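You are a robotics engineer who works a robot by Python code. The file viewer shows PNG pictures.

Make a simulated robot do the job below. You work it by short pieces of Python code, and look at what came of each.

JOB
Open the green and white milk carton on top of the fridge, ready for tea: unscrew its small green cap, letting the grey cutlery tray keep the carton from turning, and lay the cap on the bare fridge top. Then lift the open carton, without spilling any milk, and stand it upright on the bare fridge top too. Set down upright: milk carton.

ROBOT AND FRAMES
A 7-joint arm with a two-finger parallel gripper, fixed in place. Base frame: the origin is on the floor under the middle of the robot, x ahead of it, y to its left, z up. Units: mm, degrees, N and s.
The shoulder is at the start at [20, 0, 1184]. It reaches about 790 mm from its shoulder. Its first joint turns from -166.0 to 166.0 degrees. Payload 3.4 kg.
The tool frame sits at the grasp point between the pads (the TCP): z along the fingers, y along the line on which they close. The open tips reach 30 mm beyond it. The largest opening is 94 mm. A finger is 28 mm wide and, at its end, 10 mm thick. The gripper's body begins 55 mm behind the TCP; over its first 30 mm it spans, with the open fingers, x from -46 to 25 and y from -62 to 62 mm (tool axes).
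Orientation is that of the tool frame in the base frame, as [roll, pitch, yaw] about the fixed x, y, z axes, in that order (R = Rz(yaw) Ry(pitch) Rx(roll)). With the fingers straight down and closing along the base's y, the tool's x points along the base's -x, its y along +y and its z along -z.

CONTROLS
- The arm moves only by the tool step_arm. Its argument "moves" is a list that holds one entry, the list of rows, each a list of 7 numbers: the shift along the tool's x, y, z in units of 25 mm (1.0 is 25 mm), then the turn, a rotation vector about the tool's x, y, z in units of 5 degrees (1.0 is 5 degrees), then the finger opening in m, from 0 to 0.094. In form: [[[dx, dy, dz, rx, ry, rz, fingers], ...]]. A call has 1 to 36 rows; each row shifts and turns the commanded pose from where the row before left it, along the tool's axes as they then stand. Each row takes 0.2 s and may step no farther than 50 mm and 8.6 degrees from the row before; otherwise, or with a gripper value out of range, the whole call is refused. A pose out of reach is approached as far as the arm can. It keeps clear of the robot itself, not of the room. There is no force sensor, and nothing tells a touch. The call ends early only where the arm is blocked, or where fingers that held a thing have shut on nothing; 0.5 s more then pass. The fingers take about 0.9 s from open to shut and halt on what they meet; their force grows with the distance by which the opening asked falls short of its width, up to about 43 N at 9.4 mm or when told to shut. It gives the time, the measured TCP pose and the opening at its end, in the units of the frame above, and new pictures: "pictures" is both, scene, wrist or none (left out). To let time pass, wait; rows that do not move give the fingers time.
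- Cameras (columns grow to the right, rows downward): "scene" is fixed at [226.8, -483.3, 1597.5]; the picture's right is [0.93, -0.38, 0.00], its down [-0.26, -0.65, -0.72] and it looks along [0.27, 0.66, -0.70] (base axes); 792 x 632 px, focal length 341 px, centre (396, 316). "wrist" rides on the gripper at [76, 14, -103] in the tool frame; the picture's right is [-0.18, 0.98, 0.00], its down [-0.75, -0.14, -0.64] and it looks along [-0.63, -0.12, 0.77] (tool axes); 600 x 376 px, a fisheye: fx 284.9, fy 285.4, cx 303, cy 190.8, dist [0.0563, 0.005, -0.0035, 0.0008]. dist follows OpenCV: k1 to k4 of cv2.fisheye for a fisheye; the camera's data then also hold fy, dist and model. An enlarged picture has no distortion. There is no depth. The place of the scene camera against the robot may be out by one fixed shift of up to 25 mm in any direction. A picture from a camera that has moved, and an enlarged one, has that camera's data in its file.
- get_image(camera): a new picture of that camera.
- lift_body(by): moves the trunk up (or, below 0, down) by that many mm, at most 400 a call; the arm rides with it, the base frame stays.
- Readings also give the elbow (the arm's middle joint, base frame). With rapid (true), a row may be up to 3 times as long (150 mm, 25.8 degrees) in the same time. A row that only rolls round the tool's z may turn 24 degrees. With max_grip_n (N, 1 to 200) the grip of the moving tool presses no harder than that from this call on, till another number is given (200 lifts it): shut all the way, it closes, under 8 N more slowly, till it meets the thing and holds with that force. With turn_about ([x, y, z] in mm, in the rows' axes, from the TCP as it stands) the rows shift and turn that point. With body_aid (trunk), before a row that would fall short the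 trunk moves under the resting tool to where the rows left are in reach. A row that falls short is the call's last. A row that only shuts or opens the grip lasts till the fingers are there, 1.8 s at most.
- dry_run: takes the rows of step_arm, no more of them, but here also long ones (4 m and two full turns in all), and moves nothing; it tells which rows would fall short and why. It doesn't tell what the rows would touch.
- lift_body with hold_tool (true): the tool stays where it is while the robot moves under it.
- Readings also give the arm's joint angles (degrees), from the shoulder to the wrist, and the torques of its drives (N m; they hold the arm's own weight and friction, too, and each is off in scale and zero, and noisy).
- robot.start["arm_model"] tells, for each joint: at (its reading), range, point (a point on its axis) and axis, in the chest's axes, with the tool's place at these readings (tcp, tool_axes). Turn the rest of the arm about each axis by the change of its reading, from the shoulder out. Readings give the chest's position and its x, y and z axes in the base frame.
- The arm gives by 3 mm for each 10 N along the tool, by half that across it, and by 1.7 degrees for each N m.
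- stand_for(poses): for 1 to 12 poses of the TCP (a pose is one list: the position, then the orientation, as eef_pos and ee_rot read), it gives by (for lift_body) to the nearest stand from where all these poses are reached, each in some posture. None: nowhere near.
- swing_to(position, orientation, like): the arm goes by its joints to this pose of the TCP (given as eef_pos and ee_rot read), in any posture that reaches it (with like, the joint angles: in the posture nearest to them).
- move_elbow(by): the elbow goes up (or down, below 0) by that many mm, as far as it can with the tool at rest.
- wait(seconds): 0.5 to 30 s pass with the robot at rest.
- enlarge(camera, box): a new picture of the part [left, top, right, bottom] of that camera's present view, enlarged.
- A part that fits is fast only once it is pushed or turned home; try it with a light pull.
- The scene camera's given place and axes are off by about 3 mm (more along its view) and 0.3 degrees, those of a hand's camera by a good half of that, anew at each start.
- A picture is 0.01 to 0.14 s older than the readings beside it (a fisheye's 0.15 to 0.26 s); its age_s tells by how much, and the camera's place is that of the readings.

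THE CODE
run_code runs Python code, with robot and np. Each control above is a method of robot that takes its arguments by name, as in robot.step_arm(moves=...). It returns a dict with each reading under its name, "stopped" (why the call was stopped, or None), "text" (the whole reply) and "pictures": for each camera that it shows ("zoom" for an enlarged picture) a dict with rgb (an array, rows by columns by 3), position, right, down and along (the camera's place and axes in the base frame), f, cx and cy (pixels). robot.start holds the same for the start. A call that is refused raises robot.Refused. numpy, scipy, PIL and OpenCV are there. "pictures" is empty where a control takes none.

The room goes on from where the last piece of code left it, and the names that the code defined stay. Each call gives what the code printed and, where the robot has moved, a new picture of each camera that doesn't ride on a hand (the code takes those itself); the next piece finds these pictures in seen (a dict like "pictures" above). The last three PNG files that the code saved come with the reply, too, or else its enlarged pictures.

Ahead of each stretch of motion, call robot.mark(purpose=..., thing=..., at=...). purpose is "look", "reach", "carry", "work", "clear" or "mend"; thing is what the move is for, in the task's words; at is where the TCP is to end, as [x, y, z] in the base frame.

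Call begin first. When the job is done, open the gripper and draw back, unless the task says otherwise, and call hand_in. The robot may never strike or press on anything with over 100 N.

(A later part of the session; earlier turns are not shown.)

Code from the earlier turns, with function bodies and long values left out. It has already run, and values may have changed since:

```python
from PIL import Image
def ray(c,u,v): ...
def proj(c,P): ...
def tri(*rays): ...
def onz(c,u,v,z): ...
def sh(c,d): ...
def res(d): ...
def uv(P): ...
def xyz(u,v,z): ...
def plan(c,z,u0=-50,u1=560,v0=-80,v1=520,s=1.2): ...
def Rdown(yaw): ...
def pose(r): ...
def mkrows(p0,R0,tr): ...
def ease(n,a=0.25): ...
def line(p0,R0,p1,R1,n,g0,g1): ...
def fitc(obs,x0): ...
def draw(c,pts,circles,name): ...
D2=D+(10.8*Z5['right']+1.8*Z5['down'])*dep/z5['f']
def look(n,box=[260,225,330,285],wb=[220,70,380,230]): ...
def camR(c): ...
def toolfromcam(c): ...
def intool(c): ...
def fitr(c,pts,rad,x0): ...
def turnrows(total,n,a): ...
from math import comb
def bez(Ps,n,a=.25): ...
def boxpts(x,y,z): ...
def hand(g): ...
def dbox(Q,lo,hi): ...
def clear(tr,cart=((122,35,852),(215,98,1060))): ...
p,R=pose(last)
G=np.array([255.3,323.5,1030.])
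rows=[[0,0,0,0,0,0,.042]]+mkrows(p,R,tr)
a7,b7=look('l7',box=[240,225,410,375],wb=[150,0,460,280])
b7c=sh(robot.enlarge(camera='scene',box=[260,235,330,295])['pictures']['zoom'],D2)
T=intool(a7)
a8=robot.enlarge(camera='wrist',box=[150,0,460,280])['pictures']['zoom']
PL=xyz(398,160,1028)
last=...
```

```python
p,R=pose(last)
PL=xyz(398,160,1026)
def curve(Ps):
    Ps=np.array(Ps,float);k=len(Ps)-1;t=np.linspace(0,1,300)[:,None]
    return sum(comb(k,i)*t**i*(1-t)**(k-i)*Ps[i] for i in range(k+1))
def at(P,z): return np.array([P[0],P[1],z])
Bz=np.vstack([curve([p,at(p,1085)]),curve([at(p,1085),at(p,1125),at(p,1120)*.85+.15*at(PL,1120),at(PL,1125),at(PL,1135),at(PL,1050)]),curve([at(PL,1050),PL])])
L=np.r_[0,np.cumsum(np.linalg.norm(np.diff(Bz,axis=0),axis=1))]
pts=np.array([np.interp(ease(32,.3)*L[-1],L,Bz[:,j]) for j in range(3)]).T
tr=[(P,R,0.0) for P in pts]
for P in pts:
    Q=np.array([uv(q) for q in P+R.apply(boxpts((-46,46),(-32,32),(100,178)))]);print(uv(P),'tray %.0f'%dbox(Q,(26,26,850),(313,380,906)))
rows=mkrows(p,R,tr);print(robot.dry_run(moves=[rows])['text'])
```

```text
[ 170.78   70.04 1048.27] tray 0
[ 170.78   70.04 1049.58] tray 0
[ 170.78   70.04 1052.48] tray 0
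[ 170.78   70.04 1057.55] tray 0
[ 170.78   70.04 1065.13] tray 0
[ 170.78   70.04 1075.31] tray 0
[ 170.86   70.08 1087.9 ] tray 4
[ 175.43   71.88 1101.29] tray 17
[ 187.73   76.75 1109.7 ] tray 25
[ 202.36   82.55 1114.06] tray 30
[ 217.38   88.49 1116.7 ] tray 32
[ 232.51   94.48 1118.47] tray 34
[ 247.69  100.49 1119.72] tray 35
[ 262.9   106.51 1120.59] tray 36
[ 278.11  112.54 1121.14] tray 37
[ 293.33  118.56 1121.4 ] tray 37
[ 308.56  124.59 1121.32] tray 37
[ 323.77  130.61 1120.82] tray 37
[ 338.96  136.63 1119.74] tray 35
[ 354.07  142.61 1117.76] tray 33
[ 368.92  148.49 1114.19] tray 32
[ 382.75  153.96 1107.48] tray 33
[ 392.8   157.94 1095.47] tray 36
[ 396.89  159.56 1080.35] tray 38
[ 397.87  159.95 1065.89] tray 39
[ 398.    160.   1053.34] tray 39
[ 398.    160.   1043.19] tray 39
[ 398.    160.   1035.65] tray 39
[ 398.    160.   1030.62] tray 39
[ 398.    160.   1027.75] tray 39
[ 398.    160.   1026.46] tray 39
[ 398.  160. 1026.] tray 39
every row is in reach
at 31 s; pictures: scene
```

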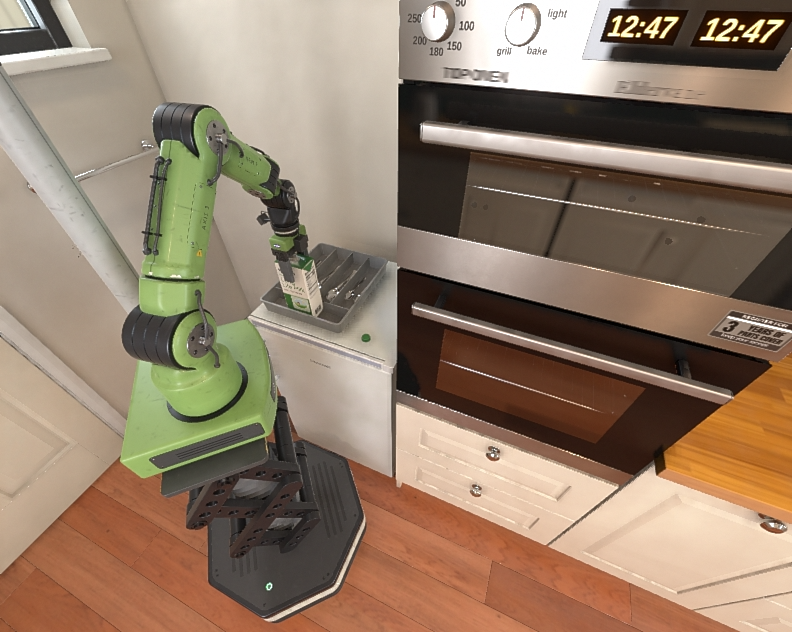

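```python
robot.mark(purpose='carry',thing='milk carton',at=PL.tolist())
last=robot.step_arm(moves=[rows]);print(last['text']);print(uv(pose(last)[0]))
a10,b10=look('l10',box=[300,245,410,365],wb=[150,0,460,280])
a10b=robot.enlarge(camera='wrist',box=[245,15,335,95])['pictures']['zoom'];Image.fromarray(a10b['rgb']).save('l10b.png')
print(np.mean([robot.get_image(camera='wrist').get('joint torques',[0]*7) for _ in range(1)],0))
```

```text
time_s: 37.1
eef_pos: [481.3, 228.4, 1026.2]
ee_rot: [-180.0, 0.1, 135.6]
gripper_width: 64.4
joint angles: [-28.0, 53.5, -5.6, 70.7, -8.0, 55.5, 75.7]
joint torques: [-0.44, -20.63, 0.42, -7.13, 0.1, 0.15, 0.07]
elbow: [267.7, 126.0, 1346.7]
joints allow a turn about the tool's z of: [160.0, -300.0]
trunk travel left (down, up): [-303.0, 82.0]
chest position: [3.0, 2.6, 1183.2]
chest axes: [[1.0, 0.0, -0.0025], [0.0, 1.0, -0.0019], [0.0025, 0.0019, 1.0]]
[ 397.83  159.72 1026.2 ]
[0. 0. 0. 0. 0. 0. 0.]
at 37 s; pictures: scene, l10w.png, l10s.png, l10b.png
```

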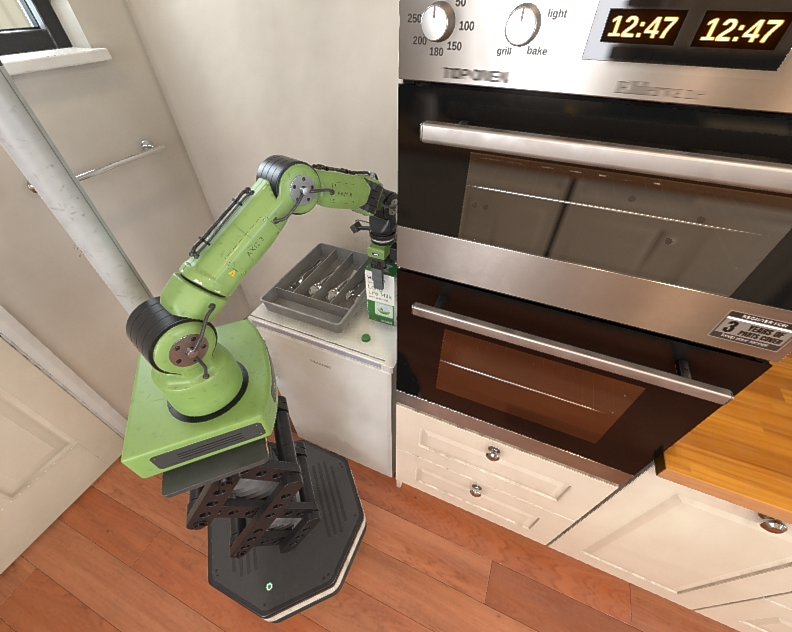

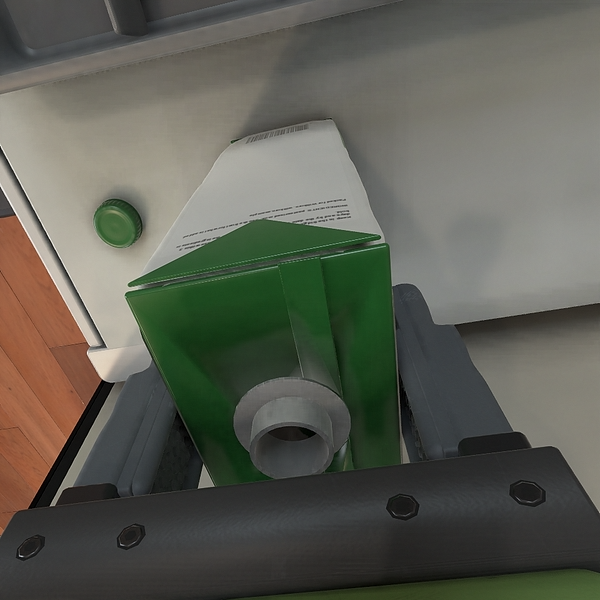

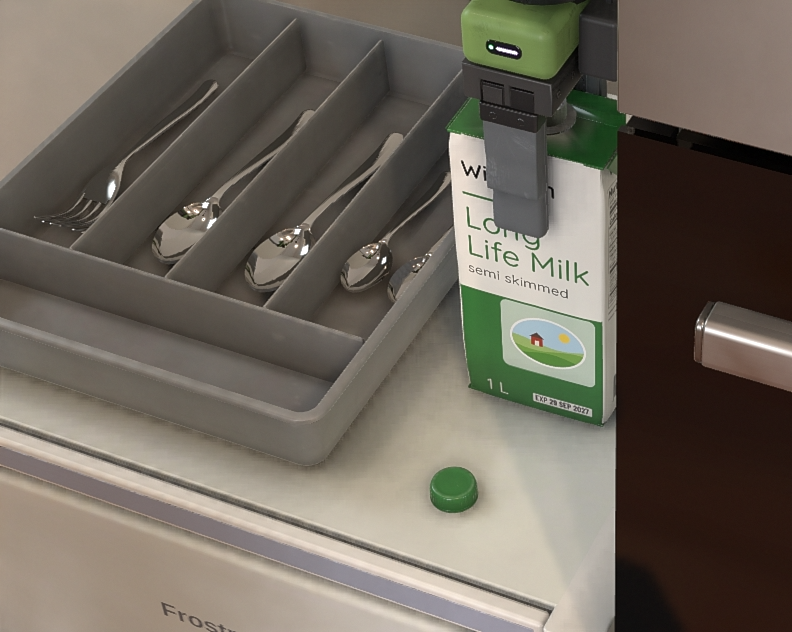

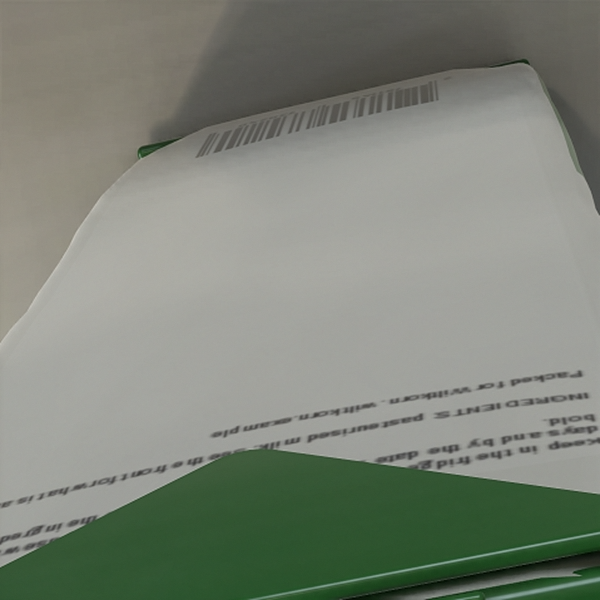

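```python
print('corner',tri(ray(b10,469,386),ray(a10b,139,150)))
print('cap top',tri(ray(b10,454,482),ray(a10,116,226)))
print('top corner',tri(ray(b10,447,130),ray(a10,127,294)))
wc=robot.enlarge(camera='wrist',box=[185,70,245,130])['pictures']['zoom'];Image.fromarray(wc['rgb']).save('wc.png')
sc=sh(robot.enlarge(camera='scene',box=[355,308,400,346])['pictures']['zoom'],D2);Image.fromarray(sc['rgb']).save('sc.png')
```

```text
corner (array([430.08, 237.33, 854.79]), [array([-2.33,  0.59, -0.07]), array([ 2.33, -0.59,  0.07])])
cap top (array([395.93, 162.1 , 861.41]), [array([-2.29,  0.63,  0.03]), array([ 2.29, -0.63, -0.03])])
top corner (array([ 429.03,  236.89, 1041.08]), [array([-2.53,  0.57, -0.19]), array([ 2.53, -0.57,  0.19])])
at 37 s; pictures: wc.png, sc.png
```

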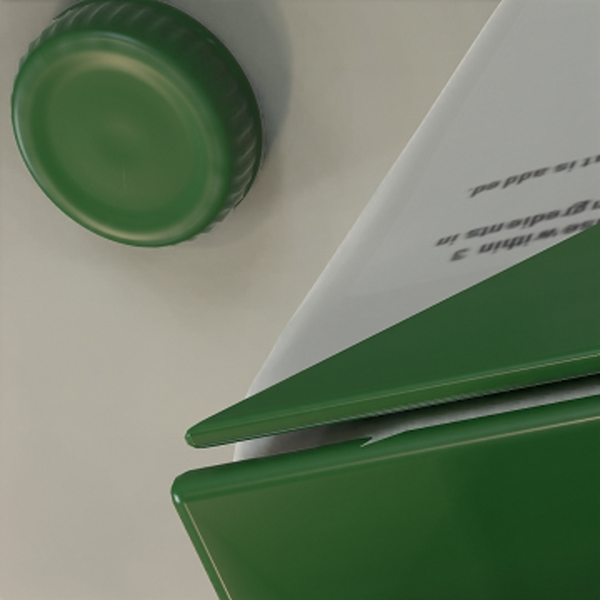

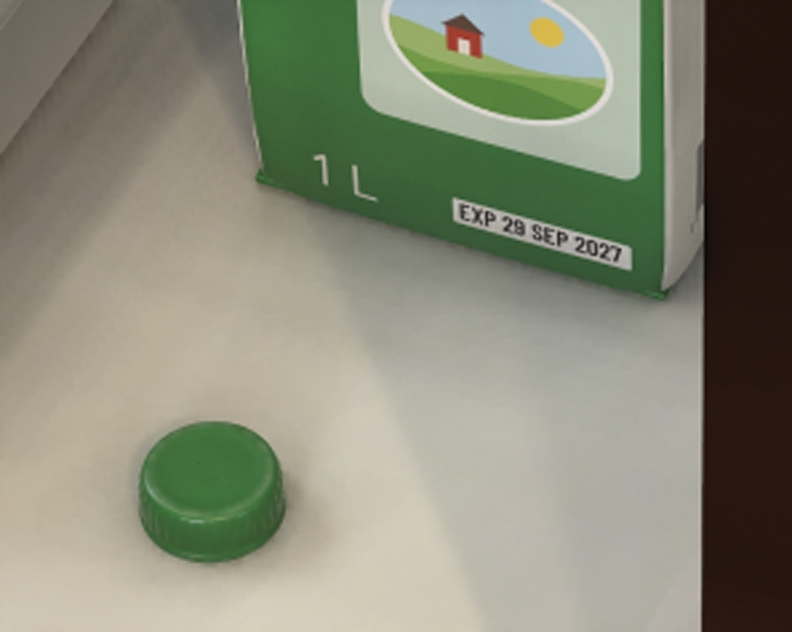

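```python
print('cap top',tri(ray(sc,210,471),ray(wc,113,137)),'corner',tri(ray(sc,256,181),ray(a10b,138,150)))
robot.mark(purpose='carry',thing='milk carton',at=[float(PL[0]),float(PL[1]),1021.0])
last=robot.step_arm(moves=[[[0,0,d/25,0,0,0,0.0] for d in (2,2,1.2)]]);print(last['text'])
a11,b11=look('l11',box=[355,308,400,346],wb=[150,0,460,280])
```

```text
cap top (array([394.96, 161.18, 862.01]), [array([-2.05,  0.57,  0.03]), array([ 2.05, -0.57, -0.03])]) corner (array([429.77, 237.13, 853.96]), [array([-2.51,  0.63, -0.08]), array([ 2.51, -0.63,  0.08])])
time_s: 37.8
eef_pos: [481.0, 228.5, 1026.1]
ee_rot: [179.8, 0.0, 135.5]
gripper_width: 64.4
joint angles: [-28.0, 53.7, -5.6, 70.4, -7.9, 55.5, 75.7]
joint torques: [-0.15, -14.21, 0.96, -4.46, 0.03, 0.24, 0.08]
elbow: [266.8, 126.6, 1347.1]
joints allow a turn about the tool's z of: [160.0, -300.0]
trunk travel left (down, up): [-303.0, 82.0]
chest position: [2.8, 1.8, 1183.6]
chest axes: [[1.0, 0.0, -0.0016], [0.0, 1.0, -0.0015], [0.0016, 0.0015, 1.0]]
at 38 s; pictures: scene, l11w.png, l11s.png
```

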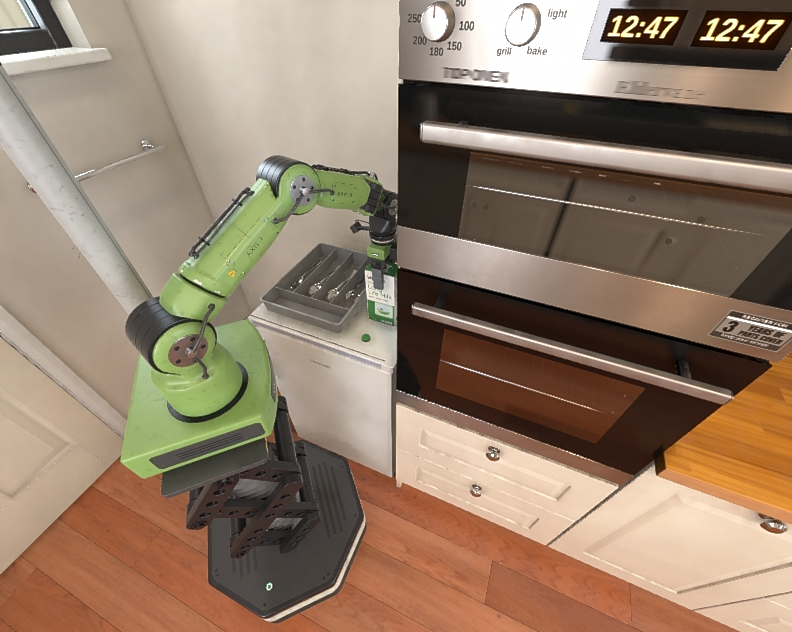

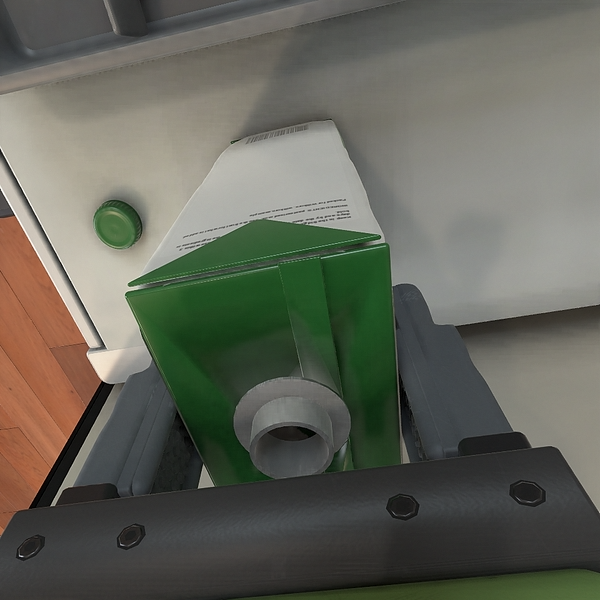

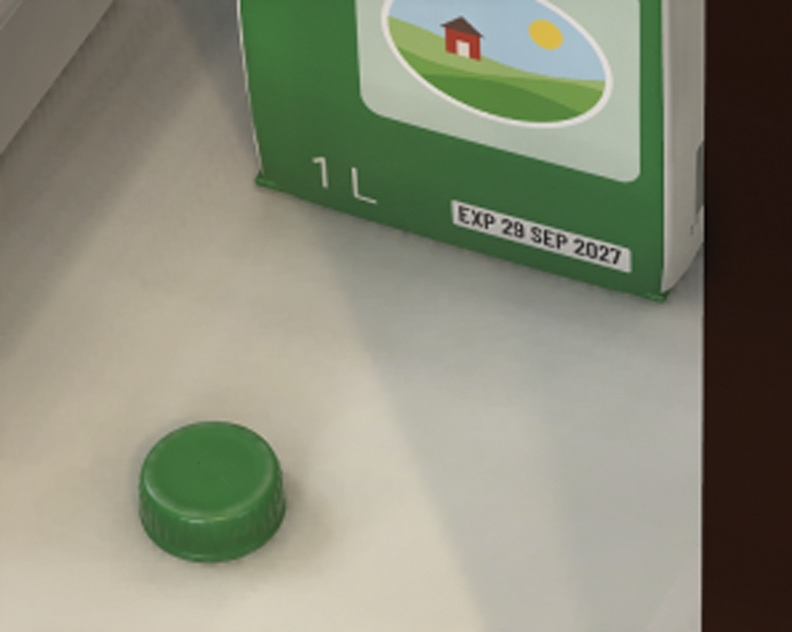

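```python
p,R=pose(last)
E=xyz(340,130,1165)
robot.mark(purpose='clear',thing='milk carton',at=E.tolist())
pts=bez([p,p+[0,0,80],p+[0,0,115],p+[0,0,125],E],11,.35)
rows=[[0,0,0,0,0,0,.094]]+mkrows(p,R,[(P,R,.094) for P in pts])
last=robot.step_arm(moves=[rows]);print(last['text'])
a12,b12=look('l12',box=[240,225,410,375],wb=[150,0,460,280])
```

```text
time_s: 41.1
eef_pos: [418.2, 246.2, 1159.9]
ee_rot: [179.9, 0.0, 135.5]
gripper_width: 94.1
joint angles: [-32.7, 35.3, -2.8, 75.7, -4.3, 68.8, 78.9]
joint torques: [-0.52, -14.01, 1.06, -5.86, 0.05, 0.21, 0.12]
elbow: [201.5, 112.9, 1426.7]
joints allow a turn about the tool's z of: [150.0, -310.0]
trunk travel left (down, up): [-303.0, 82.0]
chest position: [2.6, 1.9, 1183.4]
chest axes: [[1.0, 0.0, -0.0014], [0.0, 1.0, -0.0016], [0.0014, 0.0016, 1.0]]
at 41 s; pictures: scene, l12w.png, l12s.png
```

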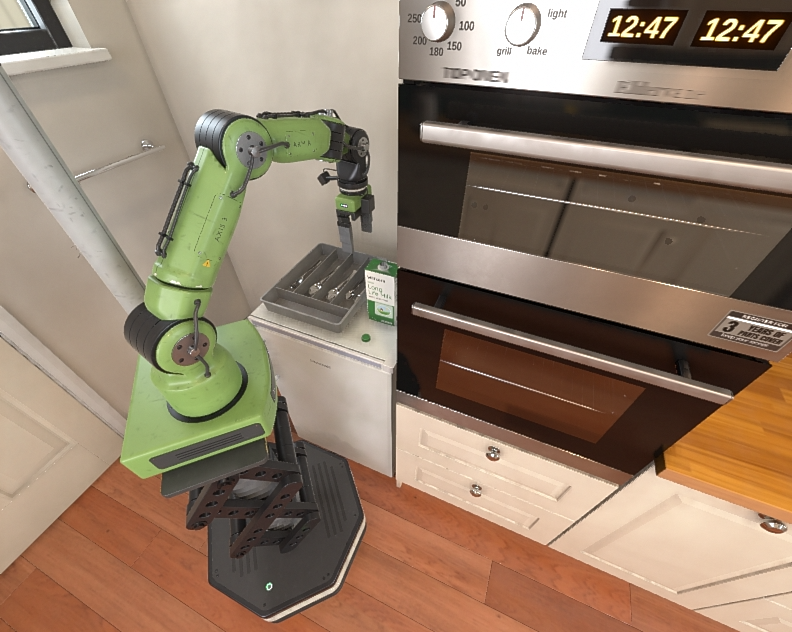

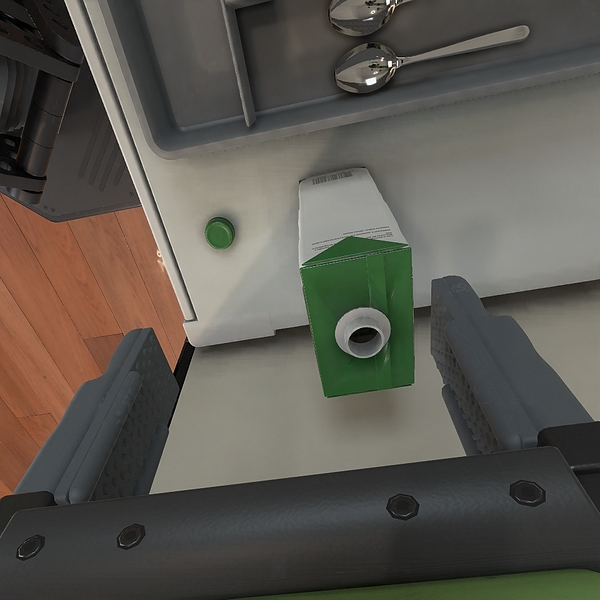

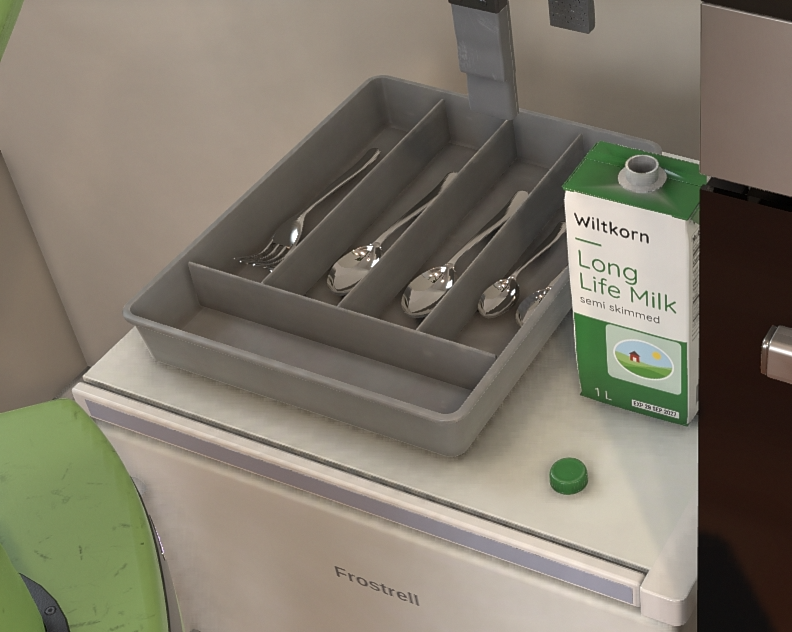

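Request:
hand_in()

```text
Handed in.
```

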